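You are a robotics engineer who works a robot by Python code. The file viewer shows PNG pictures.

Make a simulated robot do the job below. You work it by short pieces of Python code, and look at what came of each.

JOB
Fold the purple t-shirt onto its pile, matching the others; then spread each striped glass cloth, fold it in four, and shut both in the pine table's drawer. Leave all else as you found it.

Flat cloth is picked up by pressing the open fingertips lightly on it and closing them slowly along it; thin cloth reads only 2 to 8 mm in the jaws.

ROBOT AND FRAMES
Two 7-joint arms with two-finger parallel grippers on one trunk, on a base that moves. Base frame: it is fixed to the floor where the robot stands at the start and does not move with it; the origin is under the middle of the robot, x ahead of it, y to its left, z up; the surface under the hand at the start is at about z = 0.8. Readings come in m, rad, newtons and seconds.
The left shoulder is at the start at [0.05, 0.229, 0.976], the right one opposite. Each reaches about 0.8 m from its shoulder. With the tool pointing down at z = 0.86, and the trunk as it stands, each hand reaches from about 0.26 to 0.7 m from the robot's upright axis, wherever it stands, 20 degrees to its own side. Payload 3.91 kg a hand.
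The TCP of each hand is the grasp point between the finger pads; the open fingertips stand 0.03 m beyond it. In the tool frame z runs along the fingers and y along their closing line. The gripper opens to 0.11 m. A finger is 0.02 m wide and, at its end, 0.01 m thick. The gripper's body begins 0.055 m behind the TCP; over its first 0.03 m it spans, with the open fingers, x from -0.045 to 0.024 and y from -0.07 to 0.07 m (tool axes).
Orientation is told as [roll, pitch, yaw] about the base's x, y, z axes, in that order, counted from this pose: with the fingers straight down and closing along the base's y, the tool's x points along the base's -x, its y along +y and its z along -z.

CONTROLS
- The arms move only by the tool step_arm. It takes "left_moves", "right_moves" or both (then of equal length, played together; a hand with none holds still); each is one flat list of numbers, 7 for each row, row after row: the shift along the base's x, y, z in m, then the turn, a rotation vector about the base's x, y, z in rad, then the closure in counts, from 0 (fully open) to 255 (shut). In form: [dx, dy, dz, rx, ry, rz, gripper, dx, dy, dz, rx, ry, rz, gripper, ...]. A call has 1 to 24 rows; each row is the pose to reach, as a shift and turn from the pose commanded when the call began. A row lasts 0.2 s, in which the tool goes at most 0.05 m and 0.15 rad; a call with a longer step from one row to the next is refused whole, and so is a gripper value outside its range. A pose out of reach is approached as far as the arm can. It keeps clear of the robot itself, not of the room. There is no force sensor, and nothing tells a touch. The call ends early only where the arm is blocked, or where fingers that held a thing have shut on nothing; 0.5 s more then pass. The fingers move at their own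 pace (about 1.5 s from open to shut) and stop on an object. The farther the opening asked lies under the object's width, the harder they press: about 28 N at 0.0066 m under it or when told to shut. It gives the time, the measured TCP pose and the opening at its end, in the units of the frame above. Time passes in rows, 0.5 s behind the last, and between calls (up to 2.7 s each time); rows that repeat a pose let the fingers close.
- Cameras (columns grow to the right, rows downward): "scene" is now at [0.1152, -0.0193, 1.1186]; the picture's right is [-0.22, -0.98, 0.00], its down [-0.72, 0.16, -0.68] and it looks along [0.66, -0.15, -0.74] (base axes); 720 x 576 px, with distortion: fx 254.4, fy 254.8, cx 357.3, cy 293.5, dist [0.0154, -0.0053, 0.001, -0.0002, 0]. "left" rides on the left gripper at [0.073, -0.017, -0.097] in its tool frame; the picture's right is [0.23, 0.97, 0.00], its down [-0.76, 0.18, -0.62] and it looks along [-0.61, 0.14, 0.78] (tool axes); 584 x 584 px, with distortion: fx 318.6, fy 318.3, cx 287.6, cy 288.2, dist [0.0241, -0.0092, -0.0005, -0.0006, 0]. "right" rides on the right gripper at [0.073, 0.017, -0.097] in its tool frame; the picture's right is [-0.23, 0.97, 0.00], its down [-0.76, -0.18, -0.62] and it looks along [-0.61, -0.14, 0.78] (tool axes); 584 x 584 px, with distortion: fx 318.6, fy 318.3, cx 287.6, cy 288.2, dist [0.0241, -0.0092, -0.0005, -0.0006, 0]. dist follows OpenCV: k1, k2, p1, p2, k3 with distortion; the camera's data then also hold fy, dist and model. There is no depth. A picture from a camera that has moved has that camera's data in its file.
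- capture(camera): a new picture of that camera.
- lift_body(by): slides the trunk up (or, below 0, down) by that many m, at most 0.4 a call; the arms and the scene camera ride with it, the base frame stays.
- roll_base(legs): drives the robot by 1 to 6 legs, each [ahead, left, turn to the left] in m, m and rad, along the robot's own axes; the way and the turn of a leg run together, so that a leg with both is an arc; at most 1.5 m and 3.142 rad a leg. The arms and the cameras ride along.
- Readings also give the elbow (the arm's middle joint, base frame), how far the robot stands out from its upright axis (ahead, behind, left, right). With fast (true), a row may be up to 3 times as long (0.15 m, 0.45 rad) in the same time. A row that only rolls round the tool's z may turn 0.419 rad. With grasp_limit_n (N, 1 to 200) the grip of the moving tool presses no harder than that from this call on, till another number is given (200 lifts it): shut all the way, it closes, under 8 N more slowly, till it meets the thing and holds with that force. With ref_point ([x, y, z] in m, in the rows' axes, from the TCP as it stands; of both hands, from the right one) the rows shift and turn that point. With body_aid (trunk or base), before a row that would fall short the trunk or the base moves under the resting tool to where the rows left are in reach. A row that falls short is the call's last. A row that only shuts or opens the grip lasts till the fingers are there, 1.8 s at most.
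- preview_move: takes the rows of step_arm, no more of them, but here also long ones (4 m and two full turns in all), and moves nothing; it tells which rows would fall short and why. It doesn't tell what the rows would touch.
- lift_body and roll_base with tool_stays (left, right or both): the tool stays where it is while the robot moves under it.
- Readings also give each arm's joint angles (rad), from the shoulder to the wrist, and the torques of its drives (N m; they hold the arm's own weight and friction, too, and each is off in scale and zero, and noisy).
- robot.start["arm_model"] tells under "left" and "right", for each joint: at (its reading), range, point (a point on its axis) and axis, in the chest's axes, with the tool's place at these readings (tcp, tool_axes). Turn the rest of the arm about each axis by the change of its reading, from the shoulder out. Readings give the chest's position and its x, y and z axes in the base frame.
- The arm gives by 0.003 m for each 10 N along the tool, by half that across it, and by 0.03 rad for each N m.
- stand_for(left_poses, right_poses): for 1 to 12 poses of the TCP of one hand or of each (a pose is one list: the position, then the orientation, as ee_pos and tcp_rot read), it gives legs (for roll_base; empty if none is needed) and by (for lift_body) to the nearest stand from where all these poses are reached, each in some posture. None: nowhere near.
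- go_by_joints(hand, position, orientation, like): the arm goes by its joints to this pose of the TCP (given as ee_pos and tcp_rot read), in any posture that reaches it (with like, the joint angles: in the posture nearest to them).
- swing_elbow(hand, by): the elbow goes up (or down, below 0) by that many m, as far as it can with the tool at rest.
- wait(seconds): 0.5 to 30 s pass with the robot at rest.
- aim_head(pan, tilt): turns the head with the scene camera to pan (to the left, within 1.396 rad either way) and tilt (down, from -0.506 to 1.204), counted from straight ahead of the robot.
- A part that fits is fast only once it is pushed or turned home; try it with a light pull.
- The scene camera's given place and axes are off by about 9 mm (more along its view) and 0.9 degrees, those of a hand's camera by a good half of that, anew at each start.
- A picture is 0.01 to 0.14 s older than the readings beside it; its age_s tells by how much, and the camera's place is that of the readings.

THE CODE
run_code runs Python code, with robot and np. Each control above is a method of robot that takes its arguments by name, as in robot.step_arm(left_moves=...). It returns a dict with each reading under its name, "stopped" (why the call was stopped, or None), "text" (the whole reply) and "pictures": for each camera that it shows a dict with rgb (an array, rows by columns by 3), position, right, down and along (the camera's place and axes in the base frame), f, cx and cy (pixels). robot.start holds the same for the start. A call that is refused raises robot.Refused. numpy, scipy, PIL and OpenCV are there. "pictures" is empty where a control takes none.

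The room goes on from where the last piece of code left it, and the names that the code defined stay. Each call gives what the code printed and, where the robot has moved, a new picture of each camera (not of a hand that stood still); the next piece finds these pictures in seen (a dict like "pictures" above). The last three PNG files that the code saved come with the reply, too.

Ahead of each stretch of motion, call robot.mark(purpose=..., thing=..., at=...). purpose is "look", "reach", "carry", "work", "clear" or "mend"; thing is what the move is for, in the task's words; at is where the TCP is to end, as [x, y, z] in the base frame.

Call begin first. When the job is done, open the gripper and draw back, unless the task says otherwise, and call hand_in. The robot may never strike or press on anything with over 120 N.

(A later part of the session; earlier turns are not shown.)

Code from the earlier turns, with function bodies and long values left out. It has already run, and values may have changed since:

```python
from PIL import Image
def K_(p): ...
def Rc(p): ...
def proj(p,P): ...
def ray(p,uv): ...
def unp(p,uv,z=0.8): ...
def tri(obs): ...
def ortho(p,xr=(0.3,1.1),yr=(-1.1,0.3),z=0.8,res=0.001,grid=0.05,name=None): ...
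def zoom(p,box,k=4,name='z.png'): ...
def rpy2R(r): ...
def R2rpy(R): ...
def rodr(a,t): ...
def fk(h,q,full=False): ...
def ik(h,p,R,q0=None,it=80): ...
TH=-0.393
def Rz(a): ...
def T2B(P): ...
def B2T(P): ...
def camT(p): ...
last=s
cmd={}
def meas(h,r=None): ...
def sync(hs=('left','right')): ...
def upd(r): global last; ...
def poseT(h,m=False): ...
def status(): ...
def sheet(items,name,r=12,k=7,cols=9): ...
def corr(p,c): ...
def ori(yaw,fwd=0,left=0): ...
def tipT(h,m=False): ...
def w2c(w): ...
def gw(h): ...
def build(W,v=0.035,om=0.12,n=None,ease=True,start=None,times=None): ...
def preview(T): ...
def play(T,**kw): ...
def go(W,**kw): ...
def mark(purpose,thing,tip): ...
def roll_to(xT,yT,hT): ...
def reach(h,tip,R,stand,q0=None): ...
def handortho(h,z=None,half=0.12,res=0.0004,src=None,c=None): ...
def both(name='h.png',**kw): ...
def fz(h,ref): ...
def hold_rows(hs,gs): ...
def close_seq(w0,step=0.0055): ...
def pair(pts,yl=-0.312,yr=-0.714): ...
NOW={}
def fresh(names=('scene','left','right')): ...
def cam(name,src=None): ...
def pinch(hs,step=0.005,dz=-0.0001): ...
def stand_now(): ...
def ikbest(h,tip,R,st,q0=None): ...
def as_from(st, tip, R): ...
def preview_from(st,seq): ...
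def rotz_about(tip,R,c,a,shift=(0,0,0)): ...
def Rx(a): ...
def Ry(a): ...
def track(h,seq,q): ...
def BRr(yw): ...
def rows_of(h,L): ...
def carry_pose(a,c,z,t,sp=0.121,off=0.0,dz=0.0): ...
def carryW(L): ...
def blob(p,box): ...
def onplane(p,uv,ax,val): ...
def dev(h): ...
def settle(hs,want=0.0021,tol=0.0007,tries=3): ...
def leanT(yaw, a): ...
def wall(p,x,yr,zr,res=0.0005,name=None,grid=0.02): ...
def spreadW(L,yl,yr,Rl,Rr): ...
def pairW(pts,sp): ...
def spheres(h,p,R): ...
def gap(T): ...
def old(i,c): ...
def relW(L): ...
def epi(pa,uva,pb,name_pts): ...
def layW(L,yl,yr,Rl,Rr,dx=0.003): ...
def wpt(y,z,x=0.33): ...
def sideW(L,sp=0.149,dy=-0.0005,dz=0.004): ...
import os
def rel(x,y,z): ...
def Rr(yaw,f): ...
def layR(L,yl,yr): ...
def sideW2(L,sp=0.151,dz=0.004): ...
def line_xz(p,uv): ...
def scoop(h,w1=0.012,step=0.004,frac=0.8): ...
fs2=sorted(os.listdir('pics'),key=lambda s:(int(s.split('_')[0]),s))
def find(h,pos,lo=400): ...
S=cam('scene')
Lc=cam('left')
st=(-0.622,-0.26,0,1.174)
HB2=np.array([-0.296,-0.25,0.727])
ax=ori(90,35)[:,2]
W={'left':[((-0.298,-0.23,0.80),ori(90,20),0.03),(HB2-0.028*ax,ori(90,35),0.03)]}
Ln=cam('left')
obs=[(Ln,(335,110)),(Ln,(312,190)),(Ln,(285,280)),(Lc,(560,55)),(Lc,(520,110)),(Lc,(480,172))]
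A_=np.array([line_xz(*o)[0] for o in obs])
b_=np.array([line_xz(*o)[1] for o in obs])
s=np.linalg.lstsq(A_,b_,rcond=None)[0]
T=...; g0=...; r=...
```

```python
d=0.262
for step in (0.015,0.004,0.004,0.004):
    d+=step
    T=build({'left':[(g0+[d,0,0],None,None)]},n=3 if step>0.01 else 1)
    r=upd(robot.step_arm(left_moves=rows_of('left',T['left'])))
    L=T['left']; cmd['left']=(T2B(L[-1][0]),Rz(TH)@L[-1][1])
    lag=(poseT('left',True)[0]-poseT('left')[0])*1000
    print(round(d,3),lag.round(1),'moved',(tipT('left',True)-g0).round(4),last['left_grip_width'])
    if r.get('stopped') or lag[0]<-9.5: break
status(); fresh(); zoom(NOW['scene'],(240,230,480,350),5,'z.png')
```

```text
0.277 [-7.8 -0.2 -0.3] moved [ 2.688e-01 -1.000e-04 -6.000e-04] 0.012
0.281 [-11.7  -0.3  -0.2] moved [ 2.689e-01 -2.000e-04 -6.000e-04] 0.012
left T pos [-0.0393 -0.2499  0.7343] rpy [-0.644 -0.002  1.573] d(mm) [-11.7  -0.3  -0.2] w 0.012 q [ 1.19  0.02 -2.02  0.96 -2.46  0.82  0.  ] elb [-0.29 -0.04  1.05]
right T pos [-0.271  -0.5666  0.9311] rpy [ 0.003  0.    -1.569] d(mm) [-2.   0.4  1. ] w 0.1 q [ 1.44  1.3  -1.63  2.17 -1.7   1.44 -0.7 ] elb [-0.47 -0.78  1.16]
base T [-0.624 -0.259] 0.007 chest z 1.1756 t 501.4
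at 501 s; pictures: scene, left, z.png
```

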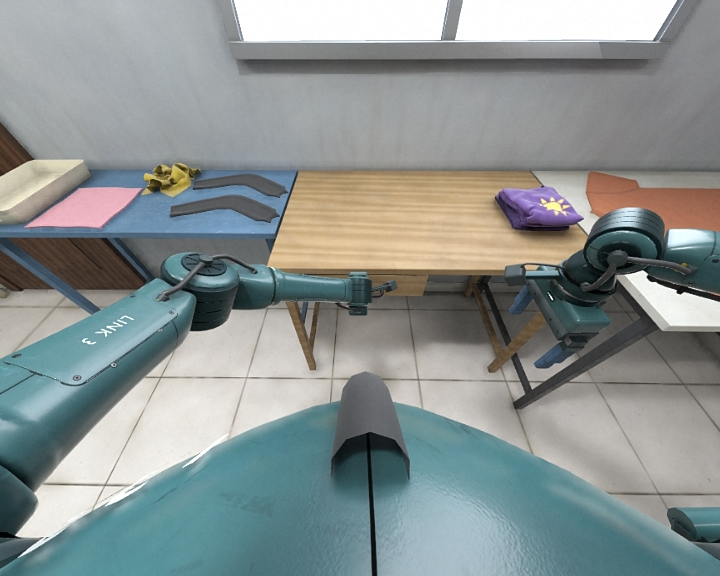

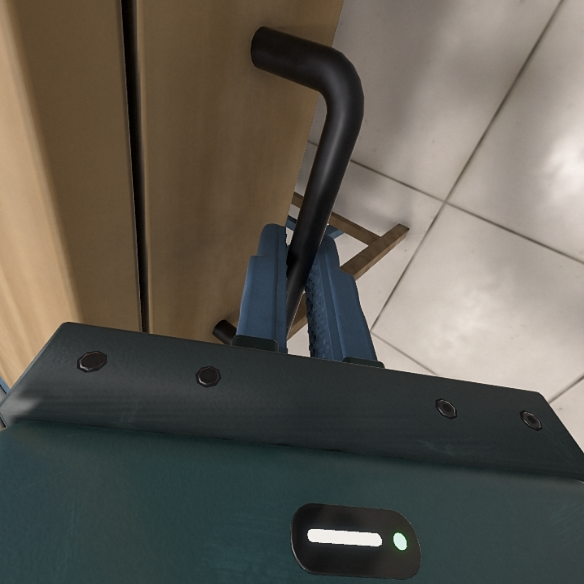

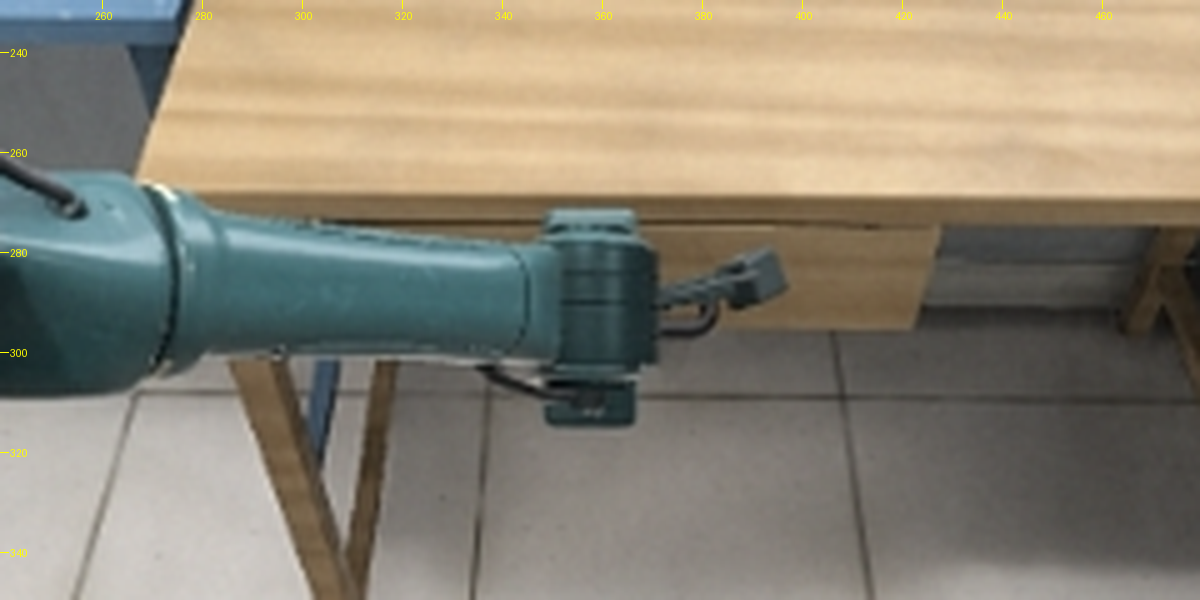

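```python
t0=tipT('left',True); ax=poseT('left')[1][:,2]
mark('clear',"pine table's drawer",(-0.26,0.04,0.90))
W={'left':[(t0+[0.0015,0,0],None,None),(t0+[0.001,0,0],None,0.028),(t0-0.04*ax,None,0.032),((-0.14,-0.17,0.83),ori(90,22),0.07),((-0.26,0.04,0.90),ori(90,0),0.105)]}
T=build(W,v=0.04,times=[1,2.5,1.5,0,0]); r=preview(T)
if 'every row' in r['text']: play(T)
status(); fresh()
ims=[robot.capture(camera='scene')['pictures']['scene'] for i in range(6)]
p=dict(ims[0]); p['rgb']=np.mean([i['rgb'] for i in ims],axis=0).astype(np.uint8)
zoom(p,(240,230,480,350),5,'z.png'); zoom(p,(470,165,610,245),8,'z2.png')
first=[f for f in fs2 if f.endswith('_scene.png')][0]; print(first)
Image.fromarray(np.hstack([np.array(Image.open('pics/'+first).convert('RGB')),p['rgb']])).save('o.png')
print(unp(cam('scene'),(422.2,295.2),0.68).round(4), unp(old(574,'scene'),(422.2,295.2),0.68).round(4) if os.path.exists('pics/574_scene.json') else '')
```

```text
preview 17 every row is in reach
left T pos [-0.2607  0.0403  0.9303] rpy [-0.002  0.007  1.566] d(mm) [-0.7  0.3  0.3] w 0.1032 q [ 1.82  1.23 -2.05  2.14 -1.63  1.32 -0.68] elb [-0.46  0.26  1.2 ]
right T pos [-0.2692 -0.567   0.9302] rpy [ 0.     0.    -1.569] d(mm) [-0.2 -0.1  0.1] w 0.1 q [ 1.44  1.3  -1.63  2.17 -1.7   1.44 -0.7 ] elb [-0.47 -0.78  1.16]
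base T [-0.624 -0.259] 0.005 chest z 1.1749 t 505.4
000_scene.png
[ 0.0013 -0.4599  0.68  ]
at 505 s; pictures: scene, left, z.png, z2.png, o.png
```

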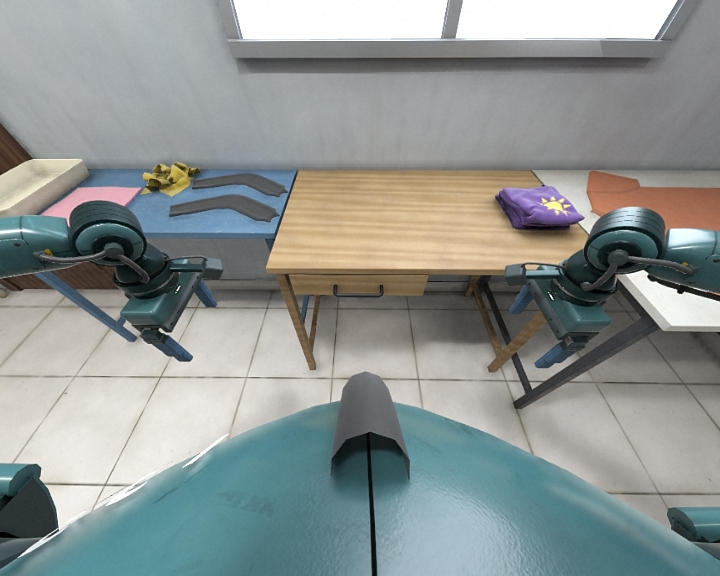

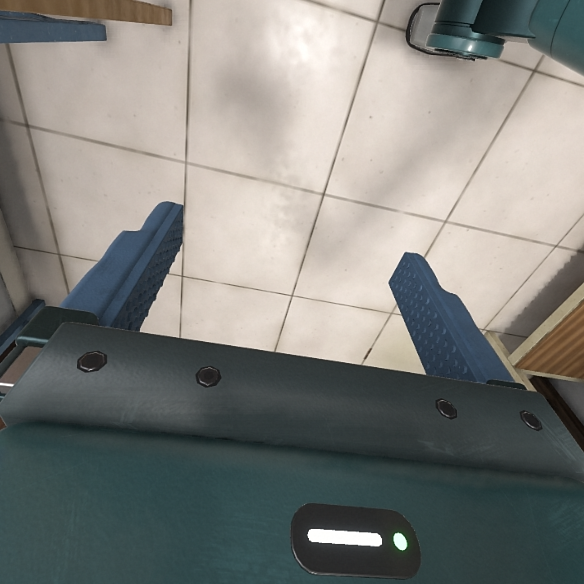

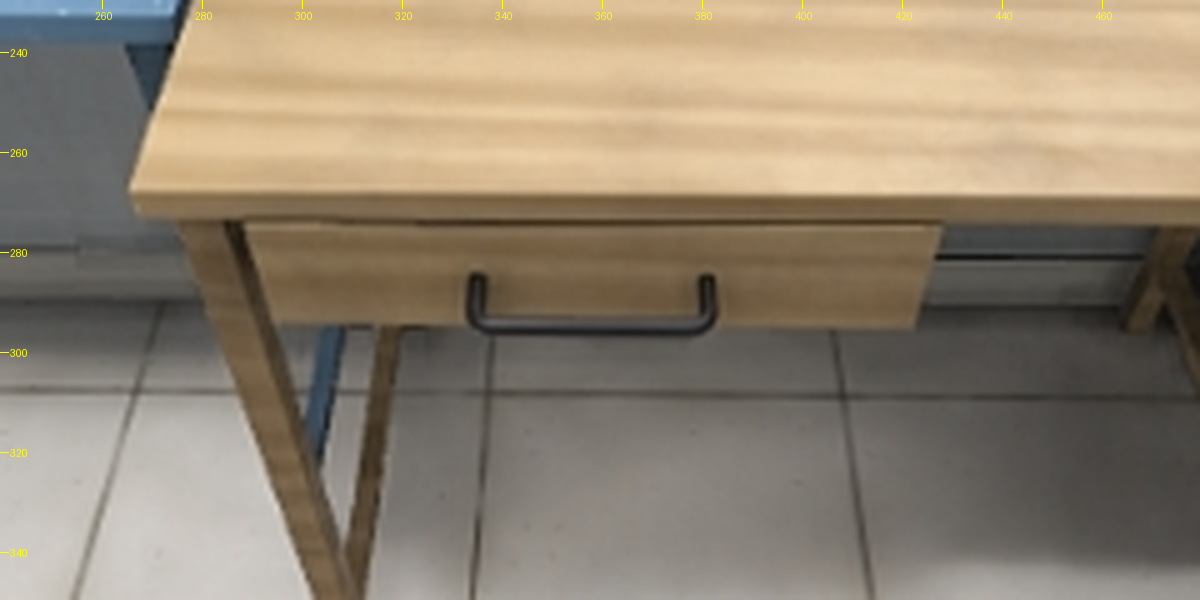

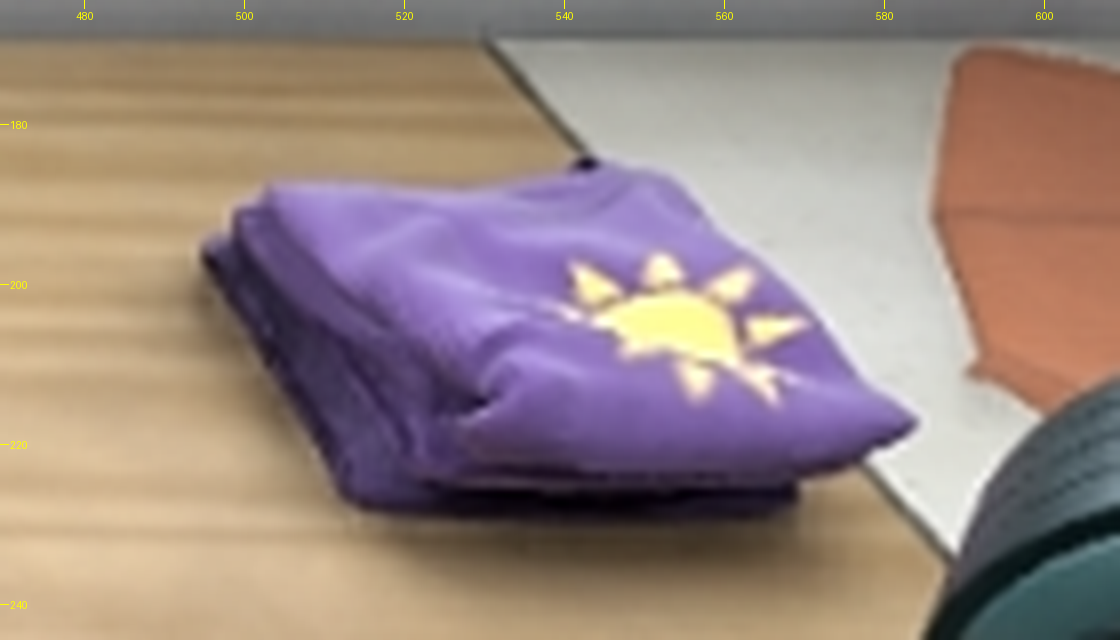

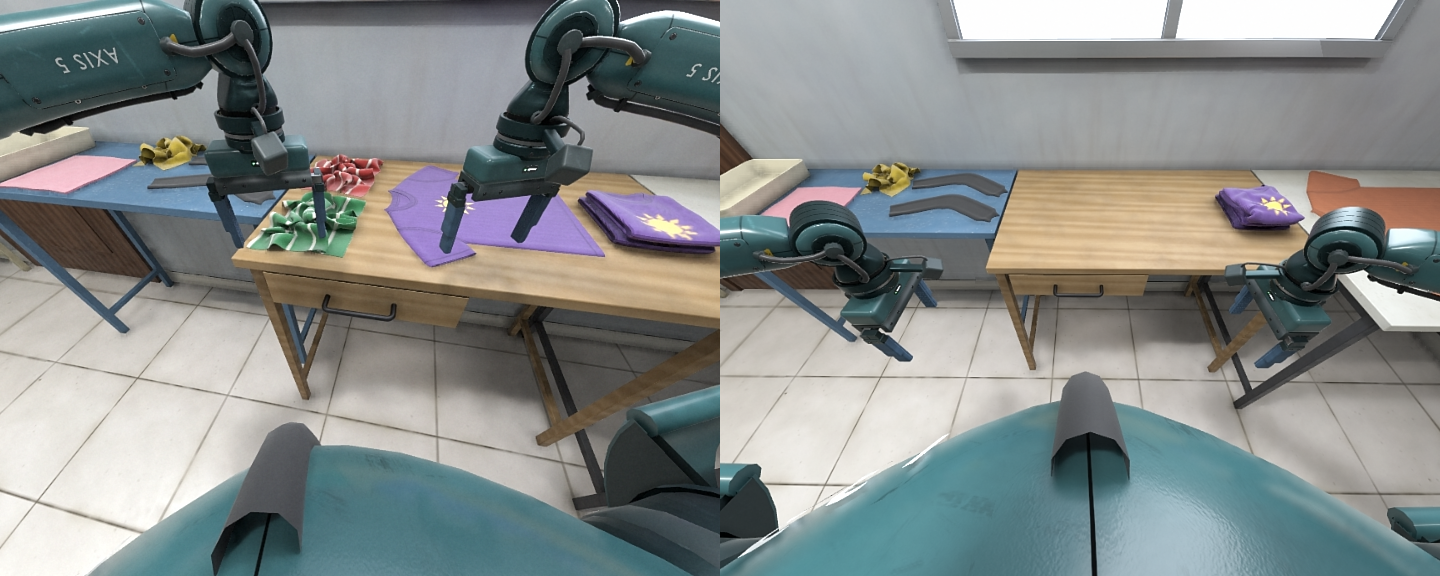

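Request:
hand_in()

```text
Handed in.
```

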